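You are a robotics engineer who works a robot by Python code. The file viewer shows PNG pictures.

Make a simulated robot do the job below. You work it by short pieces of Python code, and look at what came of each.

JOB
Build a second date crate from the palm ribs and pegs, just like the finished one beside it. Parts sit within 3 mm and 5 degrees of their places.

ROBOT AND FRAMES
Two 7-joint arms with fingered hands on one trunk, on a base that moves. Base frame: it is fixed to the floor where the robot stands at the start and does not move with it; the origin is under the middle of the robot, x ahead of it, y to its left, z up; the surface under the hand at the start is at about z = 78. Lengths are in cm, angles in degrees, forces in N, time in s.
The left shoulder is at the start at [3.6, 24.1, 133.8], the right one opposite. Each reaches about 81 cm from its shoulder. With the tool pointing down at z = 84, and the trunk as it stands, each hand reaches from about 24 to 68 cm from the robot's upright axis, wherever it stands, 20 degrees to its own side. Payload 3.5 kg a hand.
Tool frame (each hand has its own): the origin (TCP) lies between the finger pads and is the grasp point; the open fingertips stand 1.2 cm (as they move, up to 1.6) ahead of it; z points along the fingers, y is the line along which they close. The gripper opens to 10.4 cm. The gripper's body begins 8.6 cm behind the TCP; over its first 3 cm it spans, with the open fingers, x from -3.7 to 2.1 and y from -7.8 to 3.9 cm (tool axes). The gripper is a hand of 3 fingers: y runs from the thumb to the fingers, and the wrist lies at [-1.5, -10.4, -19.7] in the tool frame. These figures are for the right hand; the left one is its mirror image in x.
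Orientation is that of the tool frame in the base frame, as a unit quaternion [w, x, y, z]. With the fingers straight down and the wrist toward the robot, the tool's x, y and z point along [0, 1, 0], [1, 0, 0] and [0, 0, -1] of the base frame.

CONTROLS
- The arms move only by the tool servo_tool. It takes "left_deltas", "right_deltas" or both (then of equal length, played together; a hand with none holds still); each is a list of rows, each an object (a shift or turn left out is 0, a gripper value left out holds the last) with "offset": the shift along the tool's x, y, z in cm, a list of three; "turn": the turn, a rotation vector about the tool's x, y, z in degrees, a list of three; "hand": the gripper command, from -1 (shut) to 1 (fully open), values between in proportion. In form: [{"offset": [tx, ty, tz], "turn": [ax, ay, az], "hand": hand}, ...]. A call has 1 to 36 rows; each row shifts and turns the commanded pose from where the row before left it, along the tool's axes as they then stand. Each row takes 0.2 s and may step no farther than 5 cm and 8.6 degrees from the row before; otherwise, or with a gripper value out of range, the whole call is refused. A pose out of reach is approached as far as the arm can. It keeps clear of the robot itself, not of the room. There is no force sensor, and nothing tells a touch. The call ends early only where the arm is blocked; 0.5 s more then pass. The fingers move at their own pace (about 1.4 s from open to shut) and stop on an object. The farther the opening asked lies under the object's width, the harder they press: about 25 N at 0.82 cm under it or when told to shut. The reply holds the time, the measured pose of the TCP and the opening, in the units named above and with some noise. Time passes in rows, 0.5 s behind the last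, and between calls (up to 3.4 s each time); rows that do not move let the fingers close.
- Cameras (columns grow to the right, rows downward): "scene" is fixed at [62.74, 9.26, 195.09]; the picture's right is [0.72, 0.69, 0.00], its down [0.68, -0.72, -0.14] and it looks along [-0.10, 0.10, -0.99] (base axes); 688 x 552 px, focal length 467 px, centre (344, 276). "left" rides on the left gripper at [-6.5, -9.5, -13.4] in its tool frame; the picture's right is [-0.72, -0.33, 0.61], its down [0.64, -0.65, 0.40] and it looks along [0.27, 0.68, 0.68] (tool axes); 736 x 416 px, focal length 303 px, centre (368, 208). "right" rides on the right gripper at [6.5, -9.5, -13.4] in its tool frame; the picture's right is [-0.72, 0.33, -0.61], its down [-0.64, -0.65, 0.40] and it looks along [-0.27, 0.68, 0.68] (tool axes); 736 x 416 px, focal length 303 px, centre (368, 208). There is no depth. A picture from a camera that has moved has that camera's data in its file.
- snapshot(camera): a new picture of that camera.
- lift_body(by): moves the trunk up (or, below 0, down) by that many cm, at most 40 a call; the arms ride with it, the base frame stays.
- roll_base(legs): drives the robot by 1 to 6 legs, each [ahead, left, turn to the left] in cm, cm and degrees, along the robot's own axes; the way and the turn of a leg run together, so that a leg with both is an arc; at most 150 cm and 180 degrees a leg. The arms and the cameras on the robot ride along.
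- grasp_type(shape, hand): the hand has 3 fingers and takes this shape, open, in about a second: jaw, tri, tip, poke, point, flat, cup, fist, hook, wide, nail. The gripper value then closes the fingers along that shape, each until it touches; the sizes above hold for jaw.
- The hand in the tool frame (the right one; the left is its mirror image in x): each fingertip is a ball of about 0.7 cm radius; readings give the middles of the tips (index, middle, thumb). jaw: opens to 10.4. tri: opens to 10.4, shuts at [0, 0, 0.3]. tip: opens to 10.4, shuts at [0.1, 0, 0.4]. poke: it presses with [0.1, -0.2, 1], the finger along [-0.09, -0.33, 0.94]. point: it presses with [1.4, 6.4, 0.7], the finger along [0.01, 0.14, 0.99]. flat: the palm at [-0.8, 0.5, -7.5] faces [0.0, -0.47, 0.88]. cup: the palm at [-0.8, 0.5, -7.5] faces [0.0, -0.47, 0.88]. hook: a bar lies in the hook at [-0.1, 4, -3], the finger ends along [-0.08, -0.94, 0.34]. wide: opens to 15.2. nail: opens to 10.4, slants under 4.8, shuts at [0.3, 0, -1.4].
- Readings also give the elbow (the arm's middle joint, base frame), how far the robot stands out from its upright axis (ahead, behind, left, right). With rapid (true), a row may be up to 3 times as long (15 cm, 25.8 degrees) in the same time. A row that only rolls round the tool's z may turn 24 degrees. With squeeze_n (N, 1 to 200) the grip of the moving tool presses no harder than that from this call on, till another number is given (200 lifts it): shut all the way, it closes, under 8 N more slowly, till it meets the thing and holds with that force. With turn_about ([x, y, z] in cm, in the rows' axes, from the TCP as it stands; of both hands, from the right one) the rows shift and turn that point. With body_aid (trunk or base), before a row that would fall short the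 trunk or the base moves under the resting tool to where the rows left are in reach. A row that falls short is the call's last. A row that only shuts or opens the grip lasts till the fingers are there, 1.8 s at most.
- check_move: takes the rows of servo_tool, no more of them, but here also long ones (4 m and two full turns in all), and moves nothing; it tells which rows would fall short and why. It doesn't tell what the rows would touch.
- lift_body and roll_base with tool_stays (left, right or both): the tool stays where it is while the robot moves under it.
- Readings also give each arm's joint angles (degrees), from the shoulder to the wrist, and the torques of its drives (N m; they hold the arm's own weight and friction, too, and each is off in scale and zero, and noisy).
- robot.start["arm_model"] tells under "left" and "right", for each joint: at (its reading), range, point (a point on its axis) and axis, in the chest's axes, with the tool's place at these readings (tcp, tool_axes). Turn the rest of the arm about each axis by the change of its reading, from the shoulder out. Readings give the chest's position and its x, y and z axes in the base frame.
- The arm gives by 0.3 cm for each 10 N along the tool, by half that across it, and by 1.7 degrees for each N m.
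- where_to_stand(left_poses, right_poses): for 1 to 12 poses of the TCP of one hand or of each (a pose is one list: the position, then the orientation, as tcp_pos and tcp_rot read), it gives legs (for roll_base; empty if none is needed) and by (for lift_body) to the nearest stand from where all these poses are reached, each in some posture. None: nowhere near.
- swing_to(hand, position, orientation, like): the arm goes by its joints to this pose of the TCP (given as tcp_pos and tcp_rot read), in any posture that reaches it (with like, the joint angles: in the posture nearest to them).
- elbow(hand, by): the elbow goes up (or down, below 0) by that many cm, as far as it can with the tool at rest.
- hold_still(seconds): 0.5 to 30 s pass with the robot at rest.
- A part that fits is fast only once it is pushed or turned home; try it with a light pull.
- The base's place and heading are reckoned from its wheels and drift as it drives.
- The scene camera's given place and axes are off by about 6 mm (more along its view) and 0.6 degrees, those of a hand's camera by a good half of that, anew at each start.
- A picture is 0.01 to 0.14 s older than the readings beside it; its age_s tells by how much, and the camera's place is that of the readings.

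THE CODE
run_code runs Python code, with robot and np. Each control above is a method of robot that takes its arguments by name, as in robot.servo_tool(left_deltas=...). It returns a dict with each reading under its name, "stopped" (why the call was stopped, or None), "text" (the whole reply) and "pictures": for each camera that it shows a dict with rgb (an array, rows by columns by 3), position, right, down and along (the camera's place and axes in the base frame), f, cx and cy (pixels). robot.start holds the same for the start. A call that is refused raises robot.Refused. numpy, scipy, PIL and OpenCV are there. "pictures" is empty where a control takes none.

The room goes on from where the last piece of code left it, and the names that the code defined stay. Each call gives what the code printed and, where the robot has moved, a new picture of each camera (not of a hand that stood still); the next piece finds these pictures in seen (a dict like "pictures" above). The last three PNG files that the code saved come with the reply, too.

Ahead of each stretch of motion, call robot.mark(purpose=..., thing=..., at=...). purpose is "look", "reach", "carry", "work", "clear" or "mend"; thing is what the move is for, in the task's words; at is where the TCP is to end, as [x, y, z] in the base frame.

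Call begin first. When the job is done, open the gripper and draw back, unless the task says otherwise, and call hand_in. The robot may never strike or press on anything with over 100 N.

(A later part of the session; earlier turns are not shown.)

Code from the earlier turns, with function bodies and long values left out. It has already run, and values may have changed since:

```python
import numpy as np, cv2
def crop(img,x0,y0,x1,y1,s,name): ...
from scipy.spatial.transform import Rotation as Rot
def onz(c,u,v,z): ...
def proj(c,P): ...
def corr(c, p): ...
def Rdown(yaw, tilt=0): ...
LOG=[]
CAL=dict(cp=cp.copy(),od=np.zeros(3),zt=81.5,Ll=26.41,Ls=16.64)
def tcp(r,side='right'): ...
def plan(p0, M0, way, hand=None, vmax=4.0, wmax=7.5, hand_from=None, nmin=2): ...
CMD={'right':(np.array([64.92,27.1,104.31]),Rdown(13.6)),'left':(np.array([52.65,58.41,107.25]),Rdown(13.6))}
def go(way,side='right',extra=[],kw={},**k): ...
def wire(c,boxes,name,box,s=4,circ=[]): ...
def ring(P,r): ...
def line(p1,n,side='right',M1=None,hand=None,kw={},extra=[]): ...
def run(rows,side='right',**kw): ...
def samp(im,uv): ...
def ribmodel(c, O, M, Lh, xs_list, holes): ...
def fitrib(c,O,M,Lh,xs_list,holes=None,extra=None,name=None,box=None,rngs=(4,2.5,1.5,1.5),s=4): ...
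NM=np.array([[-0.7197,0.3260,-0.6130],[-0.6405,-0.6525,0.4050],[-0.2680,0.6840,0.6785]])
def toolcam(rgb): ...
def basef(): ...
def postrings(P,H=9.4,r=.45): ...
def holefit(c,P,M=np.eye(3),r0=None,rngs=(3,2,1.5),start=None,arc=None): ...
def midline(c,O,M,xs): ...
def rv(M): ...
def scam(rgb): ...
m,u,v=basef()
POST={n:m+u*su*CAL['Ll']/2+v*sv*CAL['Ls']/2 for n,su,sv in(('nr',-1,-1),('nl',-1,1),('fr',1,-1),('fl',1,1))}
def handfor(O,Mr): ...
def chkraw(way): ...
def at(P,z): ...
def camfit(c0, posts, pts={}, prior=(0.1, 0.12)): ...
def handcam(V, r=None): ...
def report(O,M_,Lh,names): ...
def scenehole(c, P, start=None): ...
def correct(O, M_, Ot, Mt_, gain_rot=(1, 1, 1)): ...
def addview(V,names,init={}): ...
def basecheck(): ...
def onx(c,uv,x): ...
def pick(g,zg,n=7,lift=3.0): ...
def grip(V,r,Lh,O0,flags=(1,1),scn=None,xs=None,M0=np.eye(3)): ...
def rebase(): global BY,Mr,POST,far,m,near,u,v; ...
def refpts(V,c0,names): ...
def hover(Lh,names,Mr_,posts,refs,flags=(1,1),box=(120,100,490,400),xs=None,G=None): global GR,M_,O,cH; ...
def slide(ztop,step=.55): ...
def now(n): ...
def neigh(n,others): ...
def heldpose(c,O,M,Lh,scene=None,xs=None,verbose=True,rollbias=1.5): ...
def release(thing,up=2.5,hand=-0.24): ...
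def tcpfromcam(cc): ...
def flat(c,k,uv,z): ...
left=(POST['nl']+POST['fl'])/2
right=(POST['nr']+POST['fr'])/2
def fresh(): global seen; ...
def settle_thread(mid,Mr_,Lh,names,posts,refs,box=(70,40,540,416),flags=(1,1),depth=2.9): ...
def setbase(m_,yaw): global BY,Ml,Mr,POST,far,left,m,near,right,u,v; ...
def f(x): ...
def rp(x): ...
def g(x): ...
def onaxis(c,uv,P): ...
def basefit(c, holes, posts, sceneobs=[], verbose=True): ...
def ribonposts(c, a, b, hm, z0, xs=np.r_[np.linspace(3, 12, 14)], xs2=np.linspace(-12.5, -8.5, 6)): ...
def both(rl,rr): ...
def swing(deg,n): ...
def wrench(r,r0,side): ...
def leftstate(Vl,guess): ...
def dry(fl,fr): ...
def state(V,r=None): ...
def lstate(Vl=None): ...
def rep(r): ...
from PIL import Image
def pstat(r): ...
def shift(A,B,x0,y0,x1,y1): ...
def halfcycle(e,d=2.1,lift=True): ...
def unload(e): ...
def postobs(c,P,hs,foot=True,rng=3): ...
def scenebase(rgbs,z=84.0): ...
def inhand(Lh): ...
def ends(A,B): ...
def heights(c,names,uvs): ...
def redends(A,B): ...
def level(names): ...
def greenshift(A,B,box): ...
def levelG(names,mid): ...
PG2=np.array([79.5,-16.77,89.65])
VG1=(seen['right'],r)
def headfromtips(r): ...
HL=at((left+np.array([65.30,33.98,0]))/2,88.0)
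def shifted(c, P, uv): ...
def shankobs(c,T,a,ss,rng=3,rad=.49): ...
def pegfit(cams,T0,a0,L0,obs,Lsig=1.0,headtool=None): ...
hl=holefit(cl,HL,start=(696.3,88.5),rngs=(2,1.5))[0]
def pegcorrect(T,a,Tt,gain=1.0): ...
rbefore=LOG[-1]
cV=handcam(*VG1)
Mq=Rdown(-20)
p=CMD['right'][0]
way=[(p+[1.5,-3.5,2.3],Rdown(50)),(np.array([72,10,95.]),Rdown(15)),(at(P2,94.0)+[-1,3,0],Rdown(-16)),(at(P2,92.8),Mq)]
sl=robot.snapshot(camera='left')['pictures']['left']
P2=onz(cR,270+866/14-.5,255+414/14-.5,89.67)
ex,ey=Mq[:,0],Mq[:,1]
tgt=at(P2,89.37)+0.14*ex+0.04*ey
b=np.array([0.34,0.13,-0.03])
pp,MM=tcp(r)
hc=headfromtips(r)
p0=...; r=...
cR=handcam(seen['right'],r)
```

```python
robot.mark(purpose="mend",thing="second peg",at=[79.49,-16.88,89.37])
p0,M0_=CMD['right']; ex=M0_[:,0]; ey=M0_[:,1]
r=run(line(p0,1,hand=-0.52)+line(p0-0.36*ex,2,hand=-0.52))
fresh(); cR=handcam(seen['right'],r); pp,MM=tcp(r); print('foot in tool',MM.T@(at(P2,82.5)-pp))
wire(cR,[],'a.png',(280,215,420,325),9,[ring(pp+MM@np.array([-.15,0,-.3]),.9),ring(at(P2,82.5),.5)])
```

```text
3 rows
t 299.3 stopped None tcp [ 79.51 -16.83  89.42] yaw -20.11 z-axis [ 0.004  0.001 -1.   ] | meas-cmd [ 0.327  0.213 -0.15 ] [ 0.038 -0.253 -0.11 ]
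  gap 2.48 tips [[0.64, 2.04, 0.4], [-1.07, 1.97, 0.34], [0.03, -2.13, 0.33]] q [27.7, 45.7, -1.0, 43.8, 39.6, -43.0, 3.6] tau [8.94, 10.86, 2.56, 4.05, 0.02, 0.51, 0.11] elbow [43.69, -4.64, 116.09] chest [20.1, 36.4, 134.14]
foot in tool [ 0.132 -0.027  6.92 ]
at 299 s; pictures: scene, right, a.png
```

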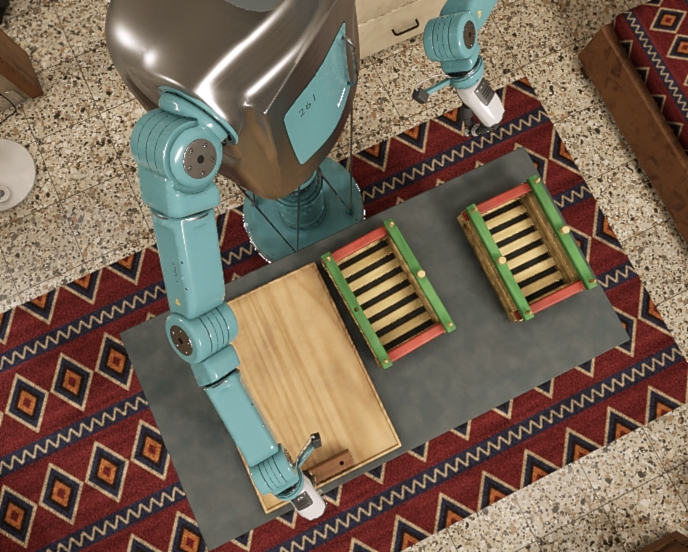

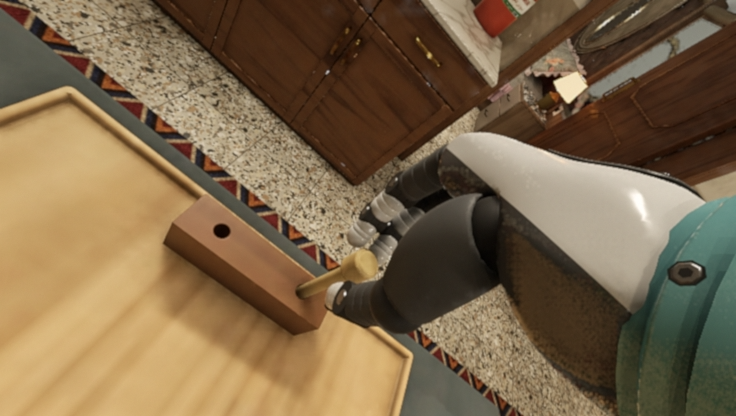

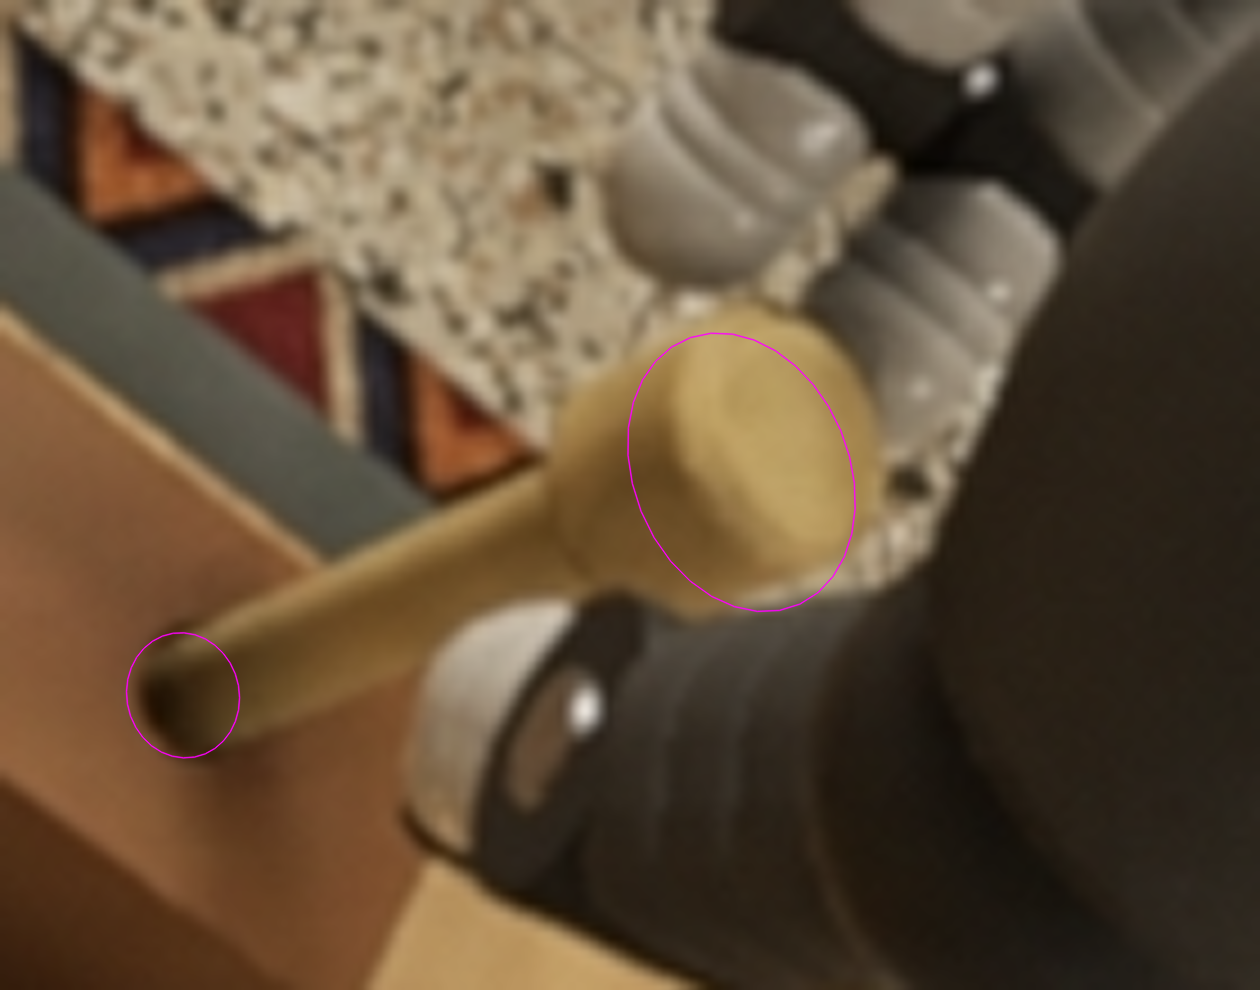

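```python
p0,M0_=CMD['right']; ex=M0_[:,0]; ey=M0_[:,1]
r=run(line(p0-0.12*ex+0.06*ey,1,hand=-0.65)+[dict(hand=-0.865)])
hc=headfromtips(r); VG2=(robot.snapshot(camera='right')['pictures']['right'],r)
if -0.5<hc[0]<0.15 and r['right_finger_gap']>1.0:
    robot.mark(purpose="carry",thing="second peg into the right middle holes",at=[float(a) for a in at(right,89.3)])
    p0,M0_=CMD['right']
    r=run(line(p0+[0,0,0.8],2)+line(p0+[0,0,5.6],6)); headfromtips(r)
fresh(); cR=handcam(seen['right'],r)
wire(cR,[],'a.png',(240,235,400,345),8,[ring(at(P2,82.5),.55)])
```

```text
2 rows
t 300.8 stopped None tcp [ 79.54 -17.09  89.39] yaw -20.11 z-axis [ 0.004  0.001 -1.   ] | meas-cmd [ 0.341  0.086 -0.18 ] [ 0.038 -0.253 -0.11 ]
  gap 1.21 tips [[0.6, 1.22, 0.35], [-1.2, 1.23, 0.39], [0.03, -1.1, 0.24]] q [28.0, 45.8, -1.0, 43.1, 40.0, -42.8, 2.9] tau [8.53, 10.65, 2.75, 4.29, 0.03, 0.45, 0.09] elbow [43.92, -4.55, 115.96] chest [20.1, 36.4, 134.14]
head centre from tips [-0.306  0.212  1.355] contact angles [ 48.049 131.315 -75.656]
8 rows
t 302.8 stopped None tcp [ 79.59 -17.11  95.07] yaw -20.11 z-axis [ 0.003 -0.    -1.   ] | meas-cmd [ 0.391  0.066 -0.1  ] [-0.028 -0.16  -0.11 ]
  gap 1.33 tips [[0.68, 1.28, 0.36], [-1.09, 1.29, 0.35], [0.09, -1.15, 0.22]] q [23.8, 50.5, 1.5, 56.4, 39.6, -52.5, 9.5] tau [8.57, 11.43, 4.04, 3.9, 0.13, 0.46, 0.02] elbow [42.53, -6.83, 117.32] chest [20.11, 36.4, 134.14]
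head centre from tips [-0.211  0.21   1.393] contact angles [ 50.22  129.132 -77.515]
at 303 s; pictures: scene, right, a.png
```

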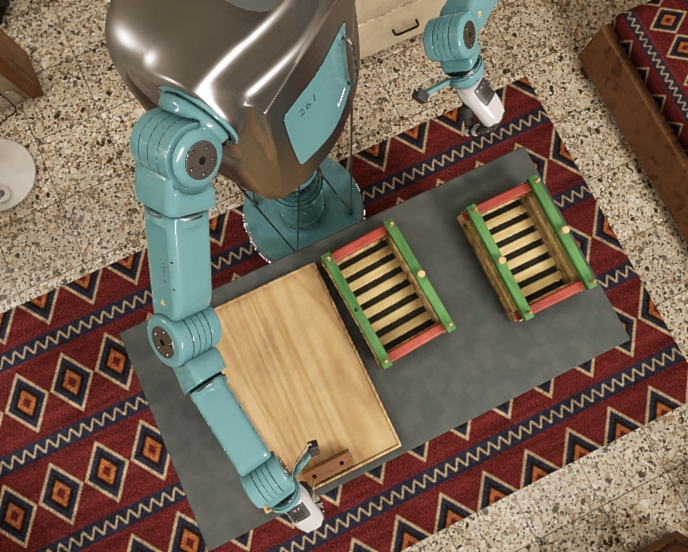

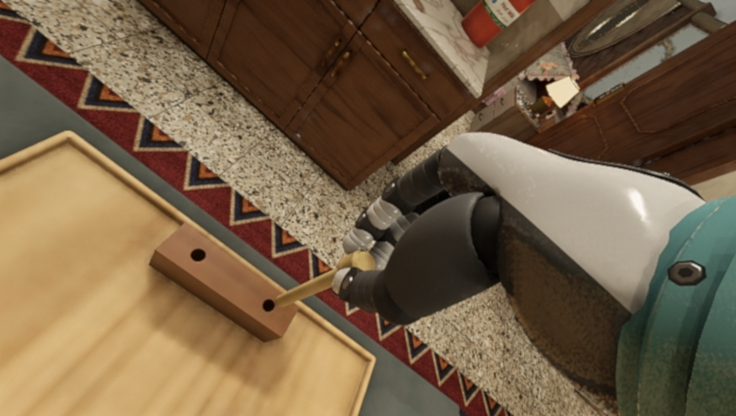

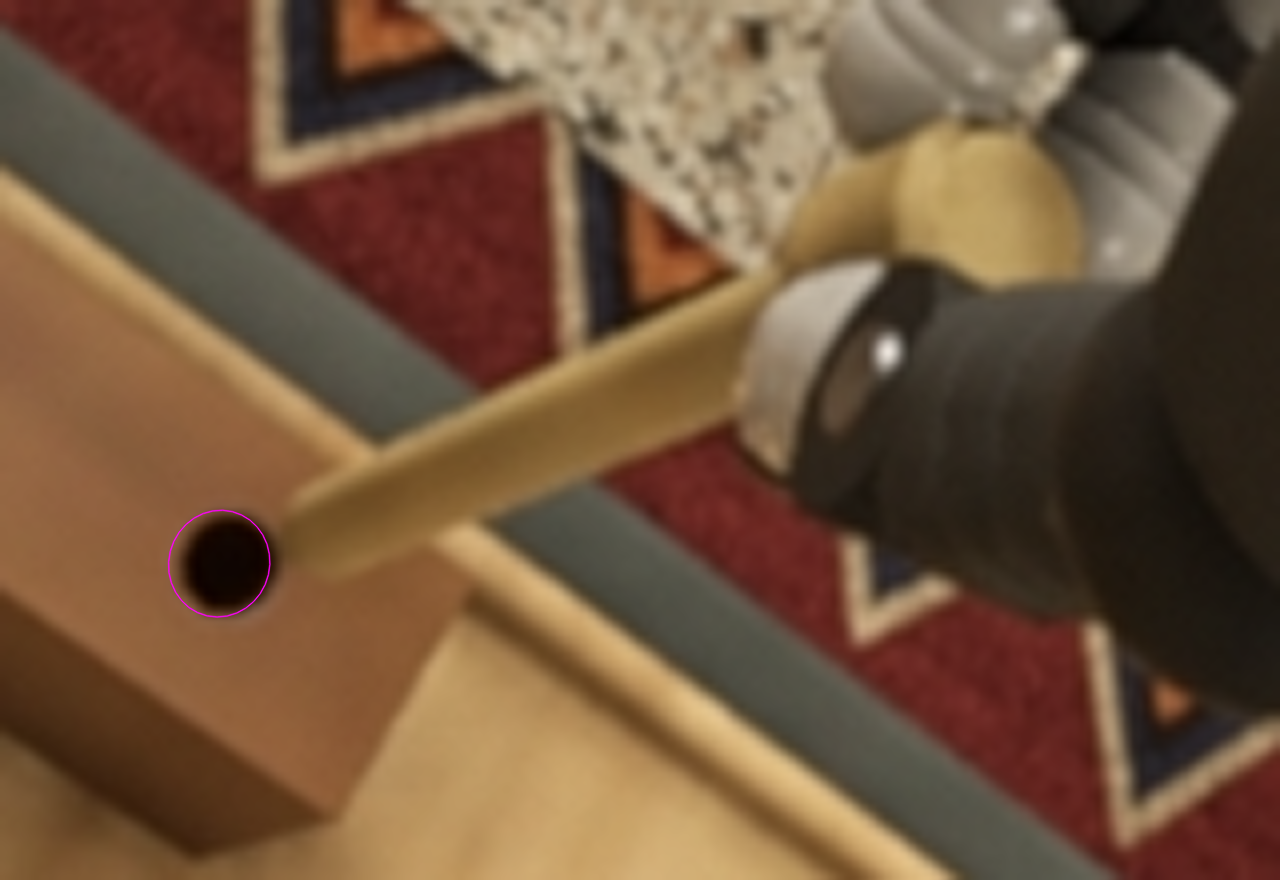

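```python
def ontoolz(ct,uv,z):
    return onz(ct,uv[0],uv[1],z)
ct=toolcam(seen['right']['rgb'])
# peg 1 as reference: where its fitted tip and head fall in the tool camera
print(proj(ct,np.array([0.275,-0.338,10.756])),proj(ct,np.array([-0.287,0.015,-0.512])))
tipT=ontoolz(ct,np.array([274.7,303.9])+np.array([2.4,-0.9]),10.71); headT=ontoolz(ct,np.array([363.3,262.3]),-0.46)
print(tipT,headT)
HRt=np.array([60.115,17.84,88.0])
M20=Rdown(20); aw=M20@(headT-tipT); aw/=np.linalg.norm(aw)
Mt_=Rot.from_rotvec(np.cross(aw,[0,0,1.])).as_matrix()@M20
ph=at(HRt,89.4)-Mt_@tipT-np.array([0.15,0.07,-0.1]); print(ph,rv(M20.T@Mt_))
way=[(np.array([76.5,-11,100.0]),Rdown(-12)),(np.array([66,5,101.6]),Rdown(8)),(ph+[1,-2,0.8],Mt_),(ph,Mt_)]
rows=plan(*CMD['right'],way+[(ph-[0,0,11],Mt_)],vmax=3.3); txt=robot.check_move(right_deltas=rows)['text']; print(txt)
ims=[seen['scene']['rgb']]+[robot.snapshot(camera='scene')['pictures']['scene']['rgb'] for i in range(2)]
print([np.round(onz(scam(im),*scenehole(scam(im),HRt),88.0),2) for im in ims])
```

```text
[275.49  303.542] [367.523 265.644]
[ 0.197 -0.247 10.71 ] [ 0.015  0.047 -0.46 ]
[ 59.94   17.737 100.215] [-1.507 -0.931 -0.   ]
every row is in reach
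right fingertips at the last pose, as now bent (base frame): [[61.2, 18.8, 88.8], [61.8, 17.2, 88.8], [59.0, 17.5, 88.8]]
[array([60.21, 17.74, 88.  ]), array([60.22, 17.74, 88.  ]), array([60.22, 17.74, 88.  ])]
at 303 s; pictures: scene
```

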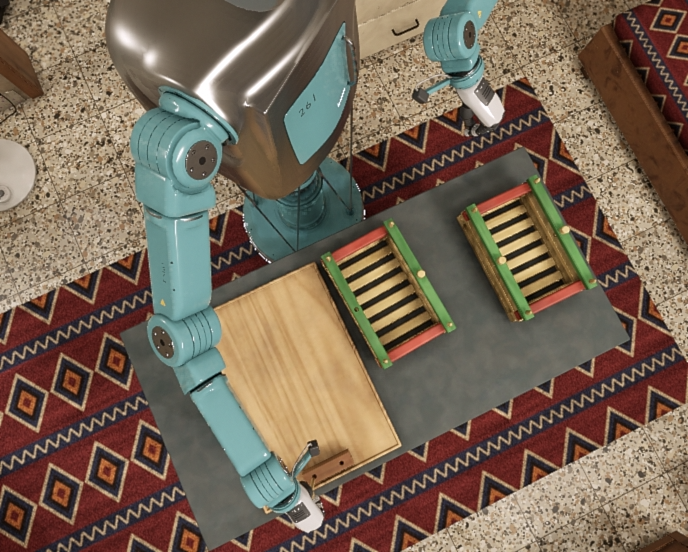

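```python
HRt=np.array([60.18,17.77,88.0]); ph=at(HRt,89.4)-Mt_@tipT-np.array([0.15,0.07,-0.1])
way=[(np.array([76.5,-11,100.0]),Rdown(-12)),(np.array([66,5,101.6]),Rdown(8)),(ph+[1,-2,0.8],Mt_),(ph,Mt_)]
r=go(way,vmax=3.2,extra=[{}]); headfromtips(r)
fresh(); cR=handcam(seen['right'],r)
wire(cR,[],'a.png',(230,235,400,345),8,[ring(HRt,.55)])
crop(seen['right']['rgb'],255,280,315,325,20,'/tmp/b.png')
```

```text
17 rows
t 306.5 stopped None tcp [ 60.17  17.83 100.3 ] yaw 20.06 z-axis [ 0.033 -0.009 -0.999] | meas-cmd [0.165 0.163 0.085] [-0.13  -0.162  0.043]
  gap 1.23 tips [[0.66, 1.2, 0.26], [-1.19, 1.28, 0.44], [0.02, -1.14, 0.1]] q [-6.1, 43.8, -7.7, 136.9, 24.5, -77.7, 29.3] tau [4.48, 5.36, 3.5, 4.0, -0.12, 0.49, 0.1] elbow [32.16, -6.67, 112.04] chest [20.11, 36.39, 134.14]
head centre from tips [-0.31   0.208  1.387] contact angles [ 45.662 129.385 -76.255]
at 307 s; pictures: scene, right, a.png, b.png
```

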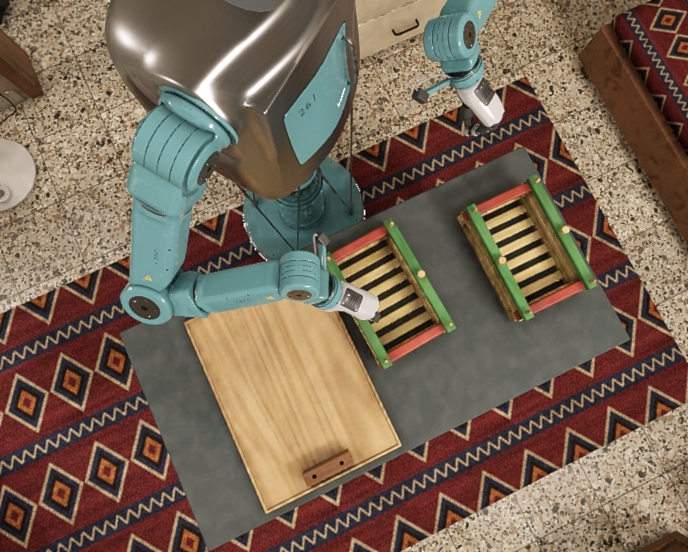

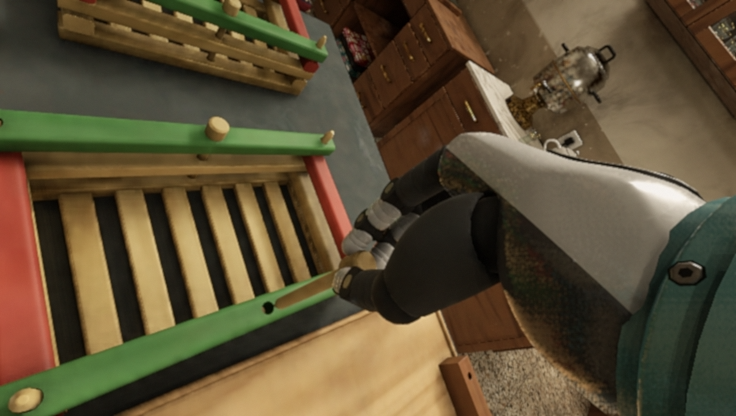

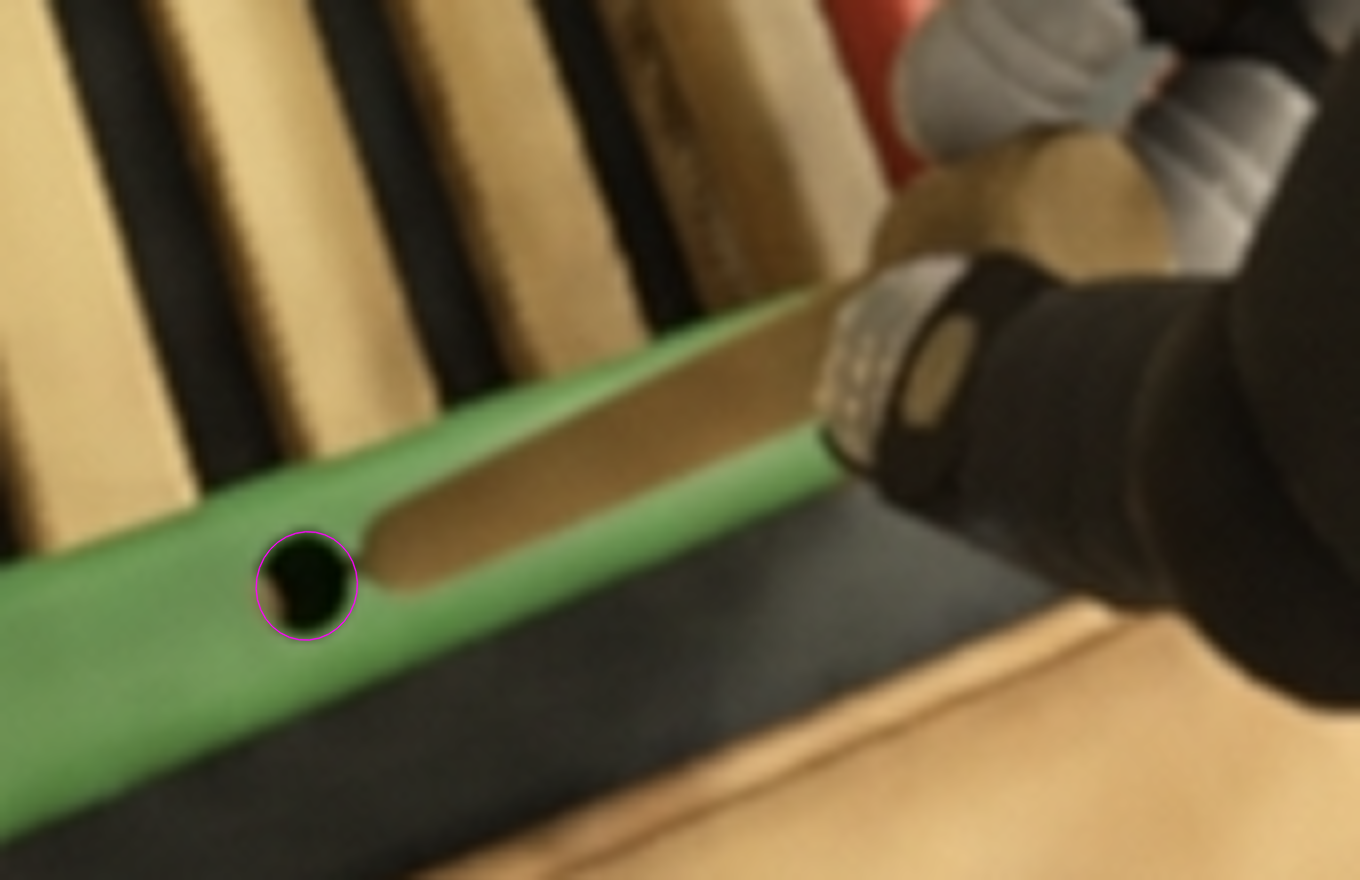

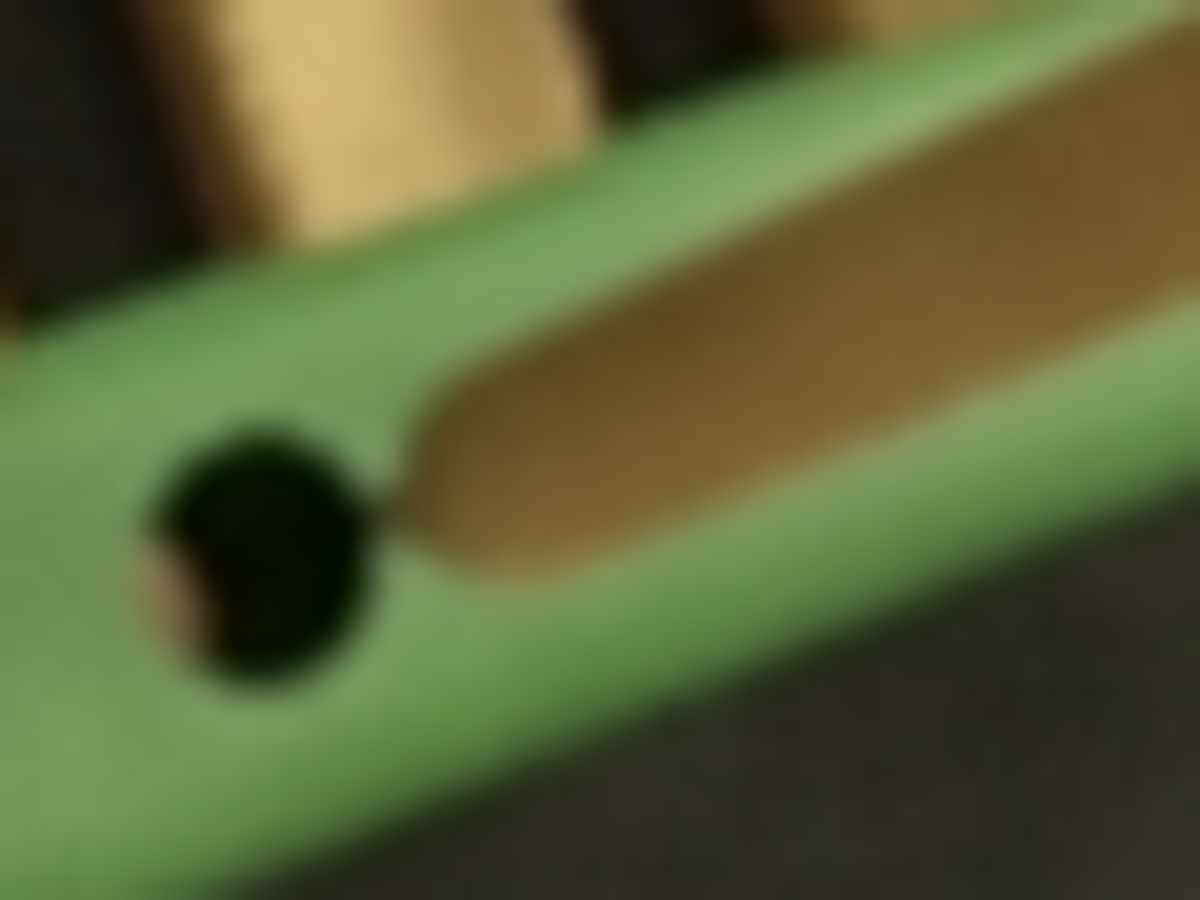

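```python
hr=holefit(cR,HRt,start=(267.25,307.6),rngs=(1.5,1.5))[0]; print(hr)
cR2=shifted(cR,HRt,(hr+np.array([267.25,307.6]))/2); print(cR2['position']-cR['position'])
pp,MM=tcp(LOG[-1])
T,a,L=pegfit([(cR2,np.linspace(1.0,7.0,14))],at(HRt,89.6),np.array([0,0,1.]),11.2,[(cR2,0.,np.array([276.6,304.5]),.5),(cR2,'head',np.array([366,263.]),.7)],Lsig=.02,headtool=(np.array([-.2,.15,-.48]),np.array([.3,.3,.03])))
print('tip off hole',T-HRt,'head off',T+L*a-HRt)
wire(cR2,[],'a.png',(230,235,400,345),8,[ring(HRt,.55),ring(T,.2),ring(T+.7*a,.46),ring(T+a*L,.9)])
```

```text
[267.56  307.475]
[ 0.023 -0.035  0.014]
n [13] rad [np.float64(0.438)] res [-2.  -1.4  0.1  0.2 -0.2 -0.4 -0.2  0.1 -0. ]
tip [60.201 17.662 89.592] lean deg [ 1.054 -0.112] L 11.200005220038463 head in tool [-0.269  0.172 -0.48 ] tip in tool [ 0.039 -0.33  10.704]
tip off hole [ 0.021 -0.108  1.592] head off [ 0.227 -0.13  12.79 ]
at 307 s; pictures: a.png
```

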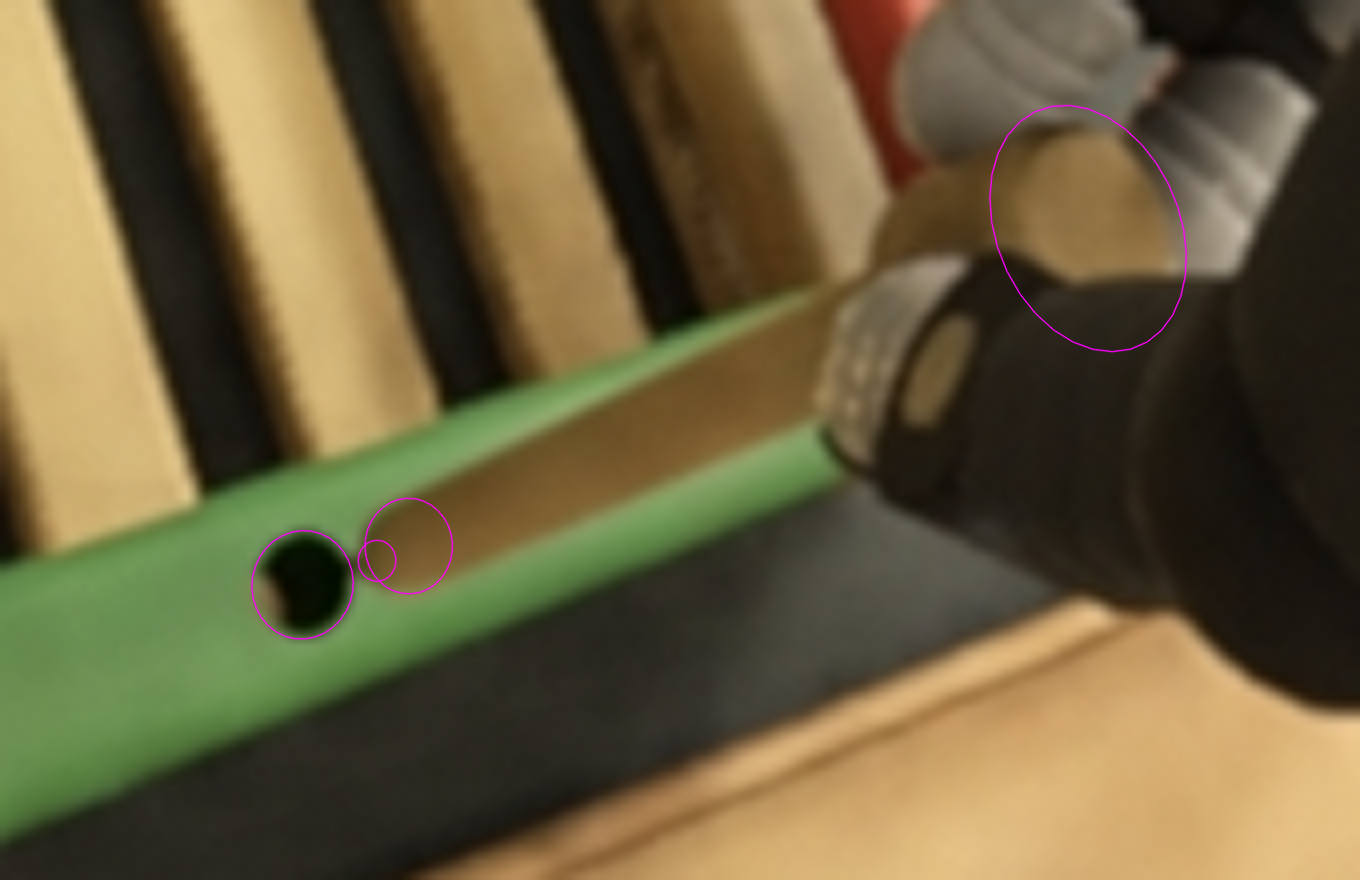

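```python
p1,M1,a1=pegcorrect(T,a,at(HRt,88.35),0.9); print(p1-CMD['right'][0])
r=run(line(p1,3,M1=M1)); headfromtips(r)
fresh(); cR=handcam(seen['right'],r)
pp,MM=tcp(r); Tt=pp+MM@np.array([0.039,-0.33,10.704]); print(Tt-HRt)
wire(cR,[],'a.png',(255,280,315,325),20,[ring(HRt,.55),ring(Tt,.2)])
```

```text
[-0.197  0.127 -1.247]
3 rows
t 307.6 stopped None tcp [60.02 17.88 98.93] yaw 20.07 z-axis [ 0.046 -0.008 -0.999] | meas-cmd [ 0.212  0.086 -0.038] [0.017 0.055 0.046]
  gap 1.21 tips [[0.6, 1.23, 0.42], [-1.1, 1.33, 0.41], [0.02, -1.14, 0.1]] q [-8.3, 43.0, -8.5, 135.9, 21.8, -74.6, 29.0] tau [3.96, 5.29, 3.57, 4.39, -0.2, 0.52, 0.11] elbow [31.04, -6.42, 111.67] chest [20.1, 36.39, 134.14]
head centre from tips [-0.314  0.198  1.379] contact angles [ 48.491 124.777 -75.994]
[ 0.008 -0.049  0.223]
at 308 s; pictures: scene, right, a.png
```

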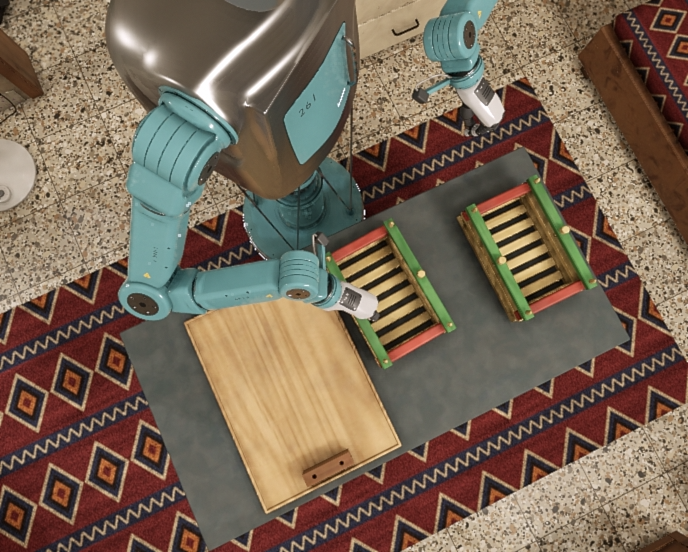

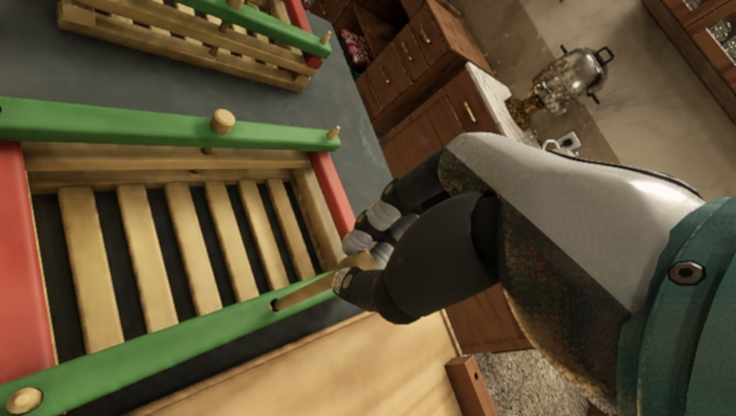

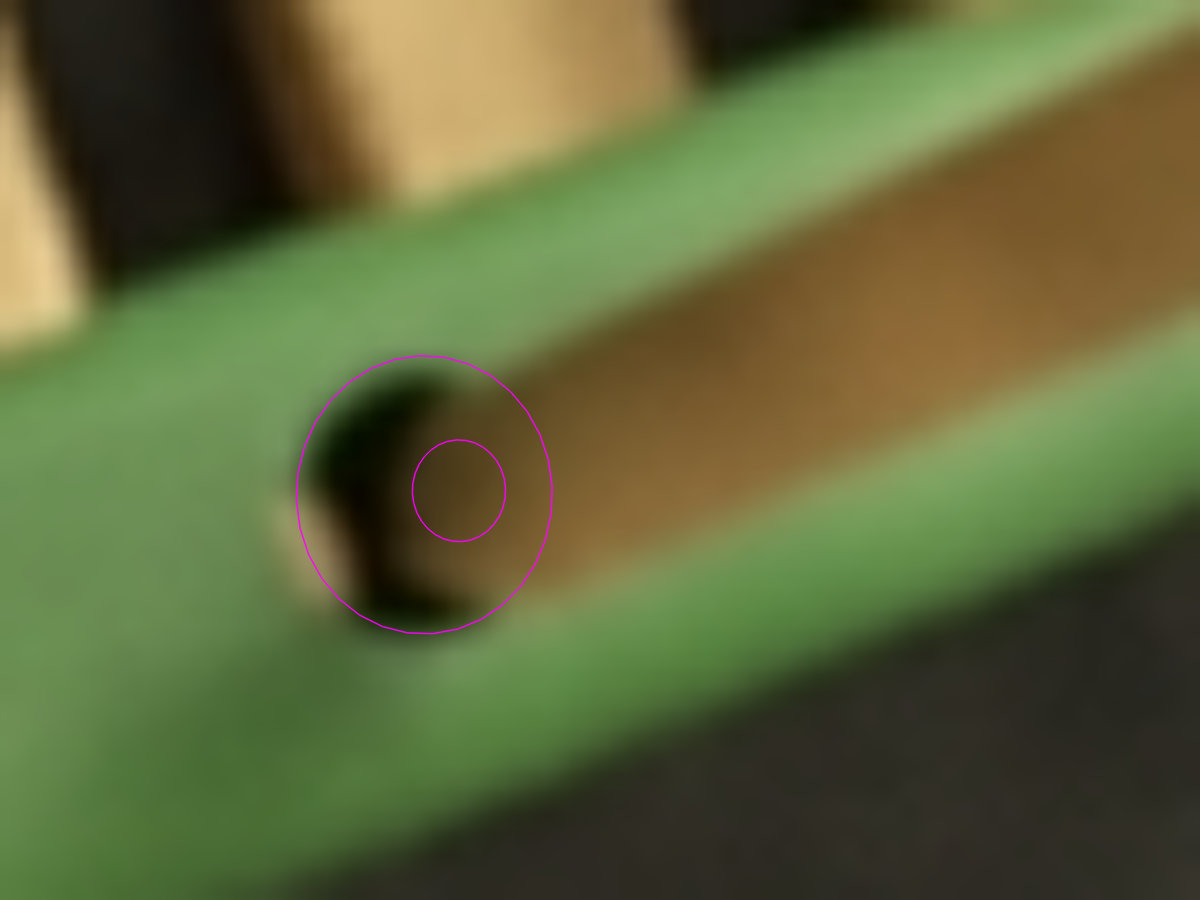

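```python
rbefore=LOG[-1]; Abefore=seen['right']['rgb'].copy()
p0,M0_=CMD['right']; p1=p0+np.array([-0.04,0.07,0])
r=run(line(p1-[0,0,1.1],3)+line(p1-[0,0,3.8],4)+line(p1-[0,0,5.4],4))
print('F',wrench(r,rbefore,'right')[0]); headfromtips(r)
fresh()
crop(np.hstack([Abefore[225:345,240:410],seen['right']['rgb'][225:345,240:410]]),0,0,340,120,4,'/tmp/a.png')
```

```text
11 rows
t 310.2 stopped None tcp [59.88 17.82 93.45] yaw 20.07 z-axis [ 0.046 -0.008 -0.999] | meas-cmd [ 0.112 -0.044 -0.118] [0.017 0.055 0.046]
  gap 1.21 tips [[0.6, 1.23, 0.42], [-1.1, 1.33, 0.41], [-0.06, -1.1, 0.21]] q [-11.9, 39.8, -11.7, 128.1, 15.9, -64.7, 27.4] tau [3.01, 4.59, 2.99, 4.61, -0.25, 0.58, 0.07] elbow [29.19, -5.49, 110.31] chest [20.1, 36.39, 134.14]
F [-0.131 -0.453  0.675]
head centre from tips [-0.312  0.23   1.353] contact angles [ 47.648 125.619 -79.279]
at 310 s; pictures: scene, right, a.png
```

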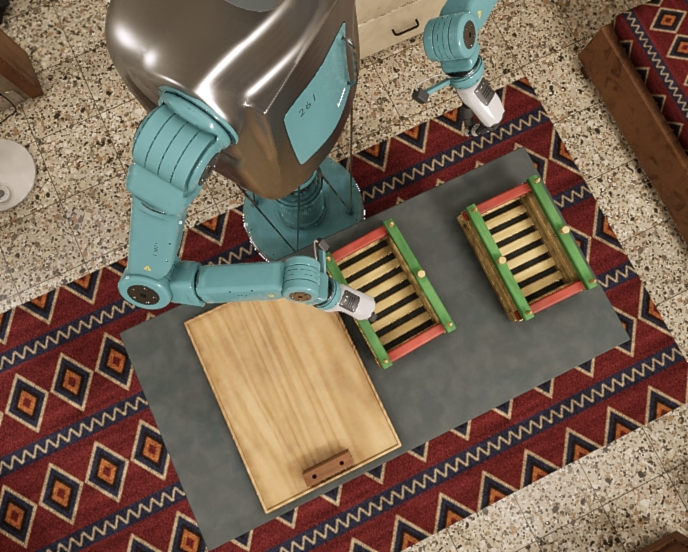

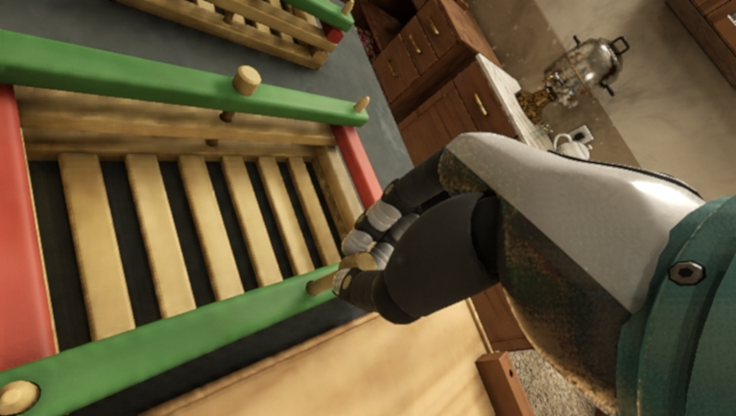

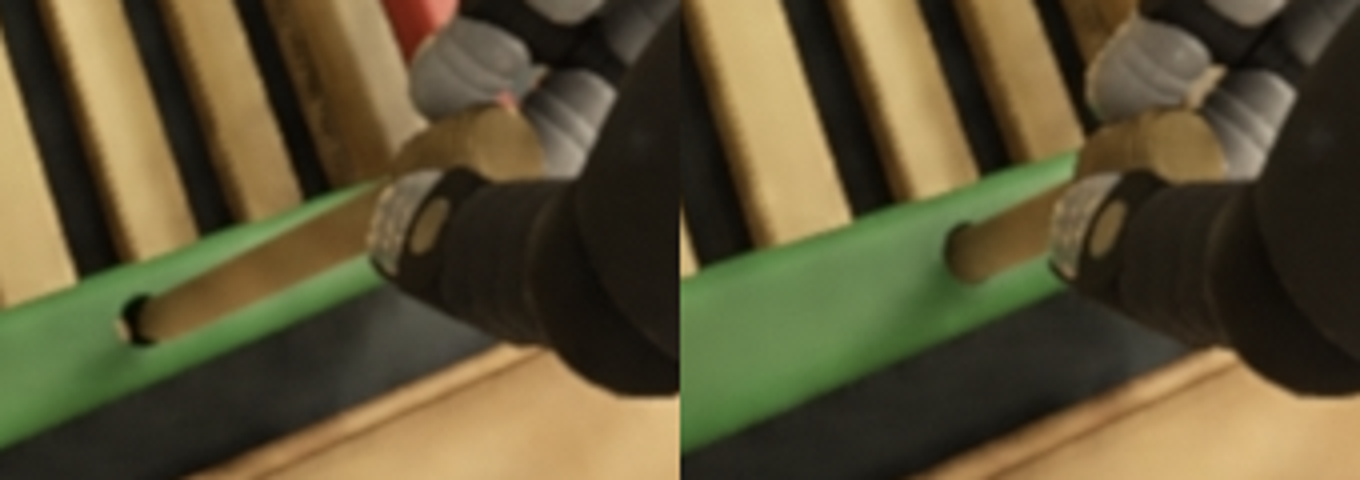

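```python
p0,M0_=CMD['right']
robot.mark(purpose="work",thing="second peg, pressed home",at=[float(a) for a in at(p0,89.1)])
r=run(line(p0-[0,0,2.3],4)+line(at(p0,88.95),7))
print('F',wrench(r,rbefore,'right')[0]); headfromtips(r)
fresh()
crop(np.hstack([Abefore[225:345,240:410],seen['right']['rgb'][225:345,240:410]]),0,0,340,120,4,'/tmp/a.png')
```

```text
11 rows
t 312.9 stopped None tcp [60.05 18.04 89.31] yaw 20.07 z-axis [ 0.046 -0.008 -0.999] | meas-cmd [0.282 0.176 0.36 ] [0.017 0.055 0.046]
  gap 1.19 tips [[0.68, 1.05, 0.4], [-1.09, 1.33, 0.28], [-0.06, -1.1, 0.21]] q [-12.6, 36.9, -14.2, 120.6, 12.5, -57.3, 26.2] tau [2.09, 4.92, 1.86, 2.8, -0.03, 0.11, 0.05] elbow [28.06, -4.22, 109.42] chest [20.03, 36.39, 134.04]
F [-0.456 -0.839  5.976]
head centre from tips [-0.361  0.206  1.34 ] contact angles [ 39.047 122.974 -77.033]
at 313 s; pictures: scene, right, a.png
```

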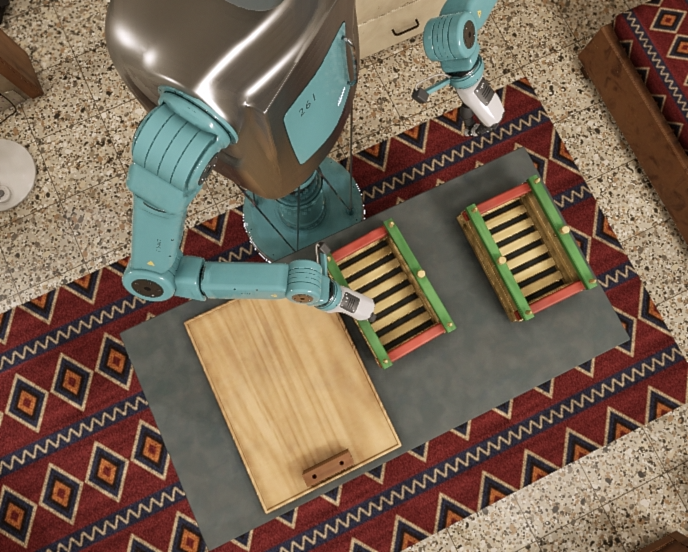

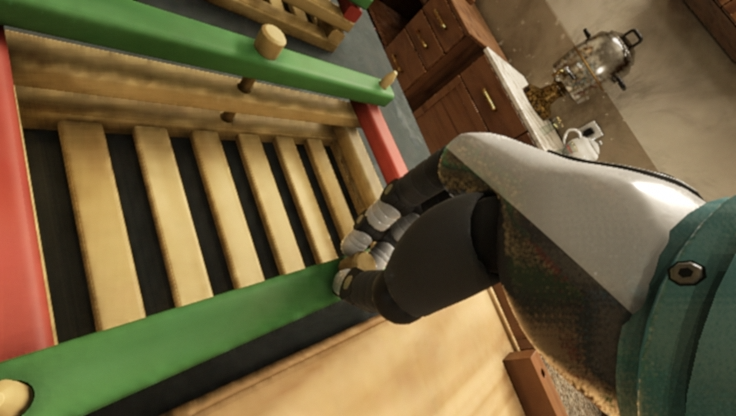

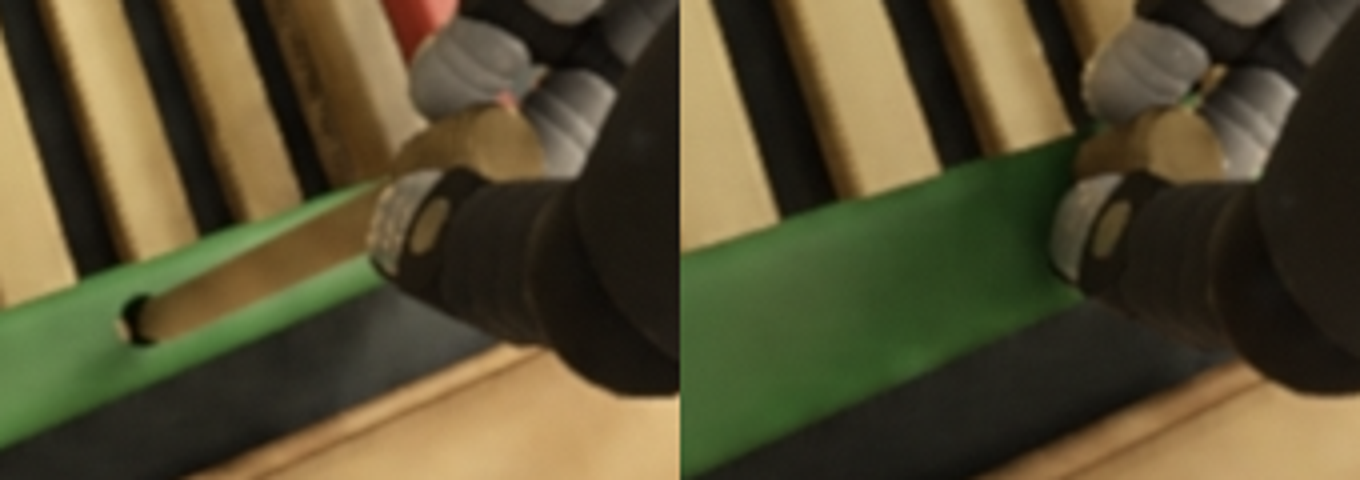

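```python
ptsC=np.array([at(POST[n]+su*1.5*u+sv*1.5*v,z) for n,su,sv in(('nr',-1,-1),('nl',-1,1),('fr',1,-1),('fl',1,1)) for z in (78,90)]+[at(right,89.6),at(left,89.6),at(right,80)])
def camat(p,M):
    Mc=M@NM.T
    return dict(position=p+M@np.array([6.52,-9.49,-13.38]),right=Mc[:,0],down=Mc[:,1],along=Mc[:,2],f=303.3,cx=368.,cy=208.)
best=[]
for x in range(48,76,3):
  for y_ in range(-10,12,3):
    for z in (96,100,104,108):
      for yw in range(-10,70,8):
        c_=camat(np.array([x,y_,z],float),Rdown(yw)); uv=proj(c_,ptsC)
        ok=(uv[:,0]>8)&(uv[:,0]<728)&(uv[:,1]>8)&(uv[:,1]<408)&((uv[:,0]<315)|(uv[:,1]<125)|((uv[:,0]<430)&(uv[:,1]<175)))
        if ok.all(): best.append((np.linalg.norm(np.array([x,y_,z])-CMD['right'][0])+abs(yw-20)*.15,x,y_,z,yw))
best.sort(); print(best[:12])
```

```text
[(np.float64(26.723708532582314), 48, 5, 108, 14)]
at 313 s; pictures: none, as the robot has not moved
```

```python
PE=np.array([55.,-2,102]); ME=Rdown(24)
print(np.round(proj(camat(PE,ME),ptsC)).tolist())
p=CMD['right'][0]
chkraw([(p+[0,0,3],CMD['right'][1]),(p+[-1,-4,7],Rdown(21)),(PE,ME)])
release("second peg",up=3.0,hand=-0.4)
fresh(); VF1=(seen['right'],LOG[-1]); SF1=seen['scene']['rgb']
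robot.mark(purpose="clear",thing="finished date crate",at=[float(a) for a in PE])
way=[(p+[-1,-4,7.5],Rdown(21)),(PE,ME)]
rr=plan(*CMD['right'],way,vmax=3.2,hand=1.0,hand_from=-0.4); CMD['right']=(PE,ME)
rl=[dict(hand=1.0) for _ in rr]
r=both(rl,rr)
fresh()
Image.fromarray(seen['right']['rgb']).resize((1472,832),Image.LANCZOS).save('/tmp/right.png')
crop(seen['scene']['rgb'],310,160,610,380,5,'/tmp/a.png')
```

```text
[[3.0, 173.0], [-36.0, 81.0], [0.0, 7.0], [-31.0, -121.0], [297.0, 176.0], [339.0, 133.0], [267.0, 75.0], [299.0, 18.0], [213.0, 106.0], [185.0, -18.0], [192.0, 156.0]]
every row is in reach
5 rows
t 315.4 stopped None tcp [60.09 17.93 91.71] yaw 19.91 z-axis [ 0.043 -0.008 -0.999] | meas-cmd [ 0.322  0.066 -0.24 ] [-0.007  0.213 -0.115]
  gap 3.29 tips [[0.58, 2.28, 0.43], [-1.12, 2.35, 0.39], [0.0, -2.42, 0.29]] q [-12.1, 38.5, -12.7, 125.2, 14.4, -62.0, 26.8] tau [3.86, 5.34, 3.14, 5.04, -0.09, 0.45, 0.11] elbow [28.57, -5.02, 110.16] chest [20.0, 36.36, 134.1]
10 rows
t 318.4 stopped None tcp [ 55.28  -2.11 101.87] yaw 24.34 z-axis [ 0.002  0.003 -1.   ] | meas-cmd [ 0.28 -0.11 -0.13] [ 0.192 -0.125  0.337]
  gap 9.81 tips [[0.62, 5.69, 0.3], [-1.18, 5.84, 0.37], [0.02, -5.93, 0.19]] q [-48.5, 43.6, 47.7, 127.7, 68.5, -60.2, -12.5] tau [-1.45, 6.21, 4.82, 2.8, 0.31, 0.63, 0.03] elbow [18.73, -11.73, 119.81] chest [20.16, 36.28, 134.07]
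t 318.4 stopped None tcp [ 52.51  58.46 107.33] yaw 13.65 z-axis [ 0.004  0.002 -1.   ] | meas-cmd [-0.12  0.13 -0.05] [-0.161 -0.019 -0.   ]
  gap 9.86 tips [[-0.65, 5.82, 0.27], [1.11, 5.88, 0.41], [0.0, -5.9, 0.2]] q [61.6, 43.0, -74.3, 137.1, 32.2, -98.8, 82.0] tau [7.74, 0.75, 5.94, 1.91, -0.86, 0.16, 0.05] elbow [32.53, 83.49, 122.44] chest [20.16, 36.28, 134.07]
at 318 s; pictures: scene, right, left, right.png, a.png
```

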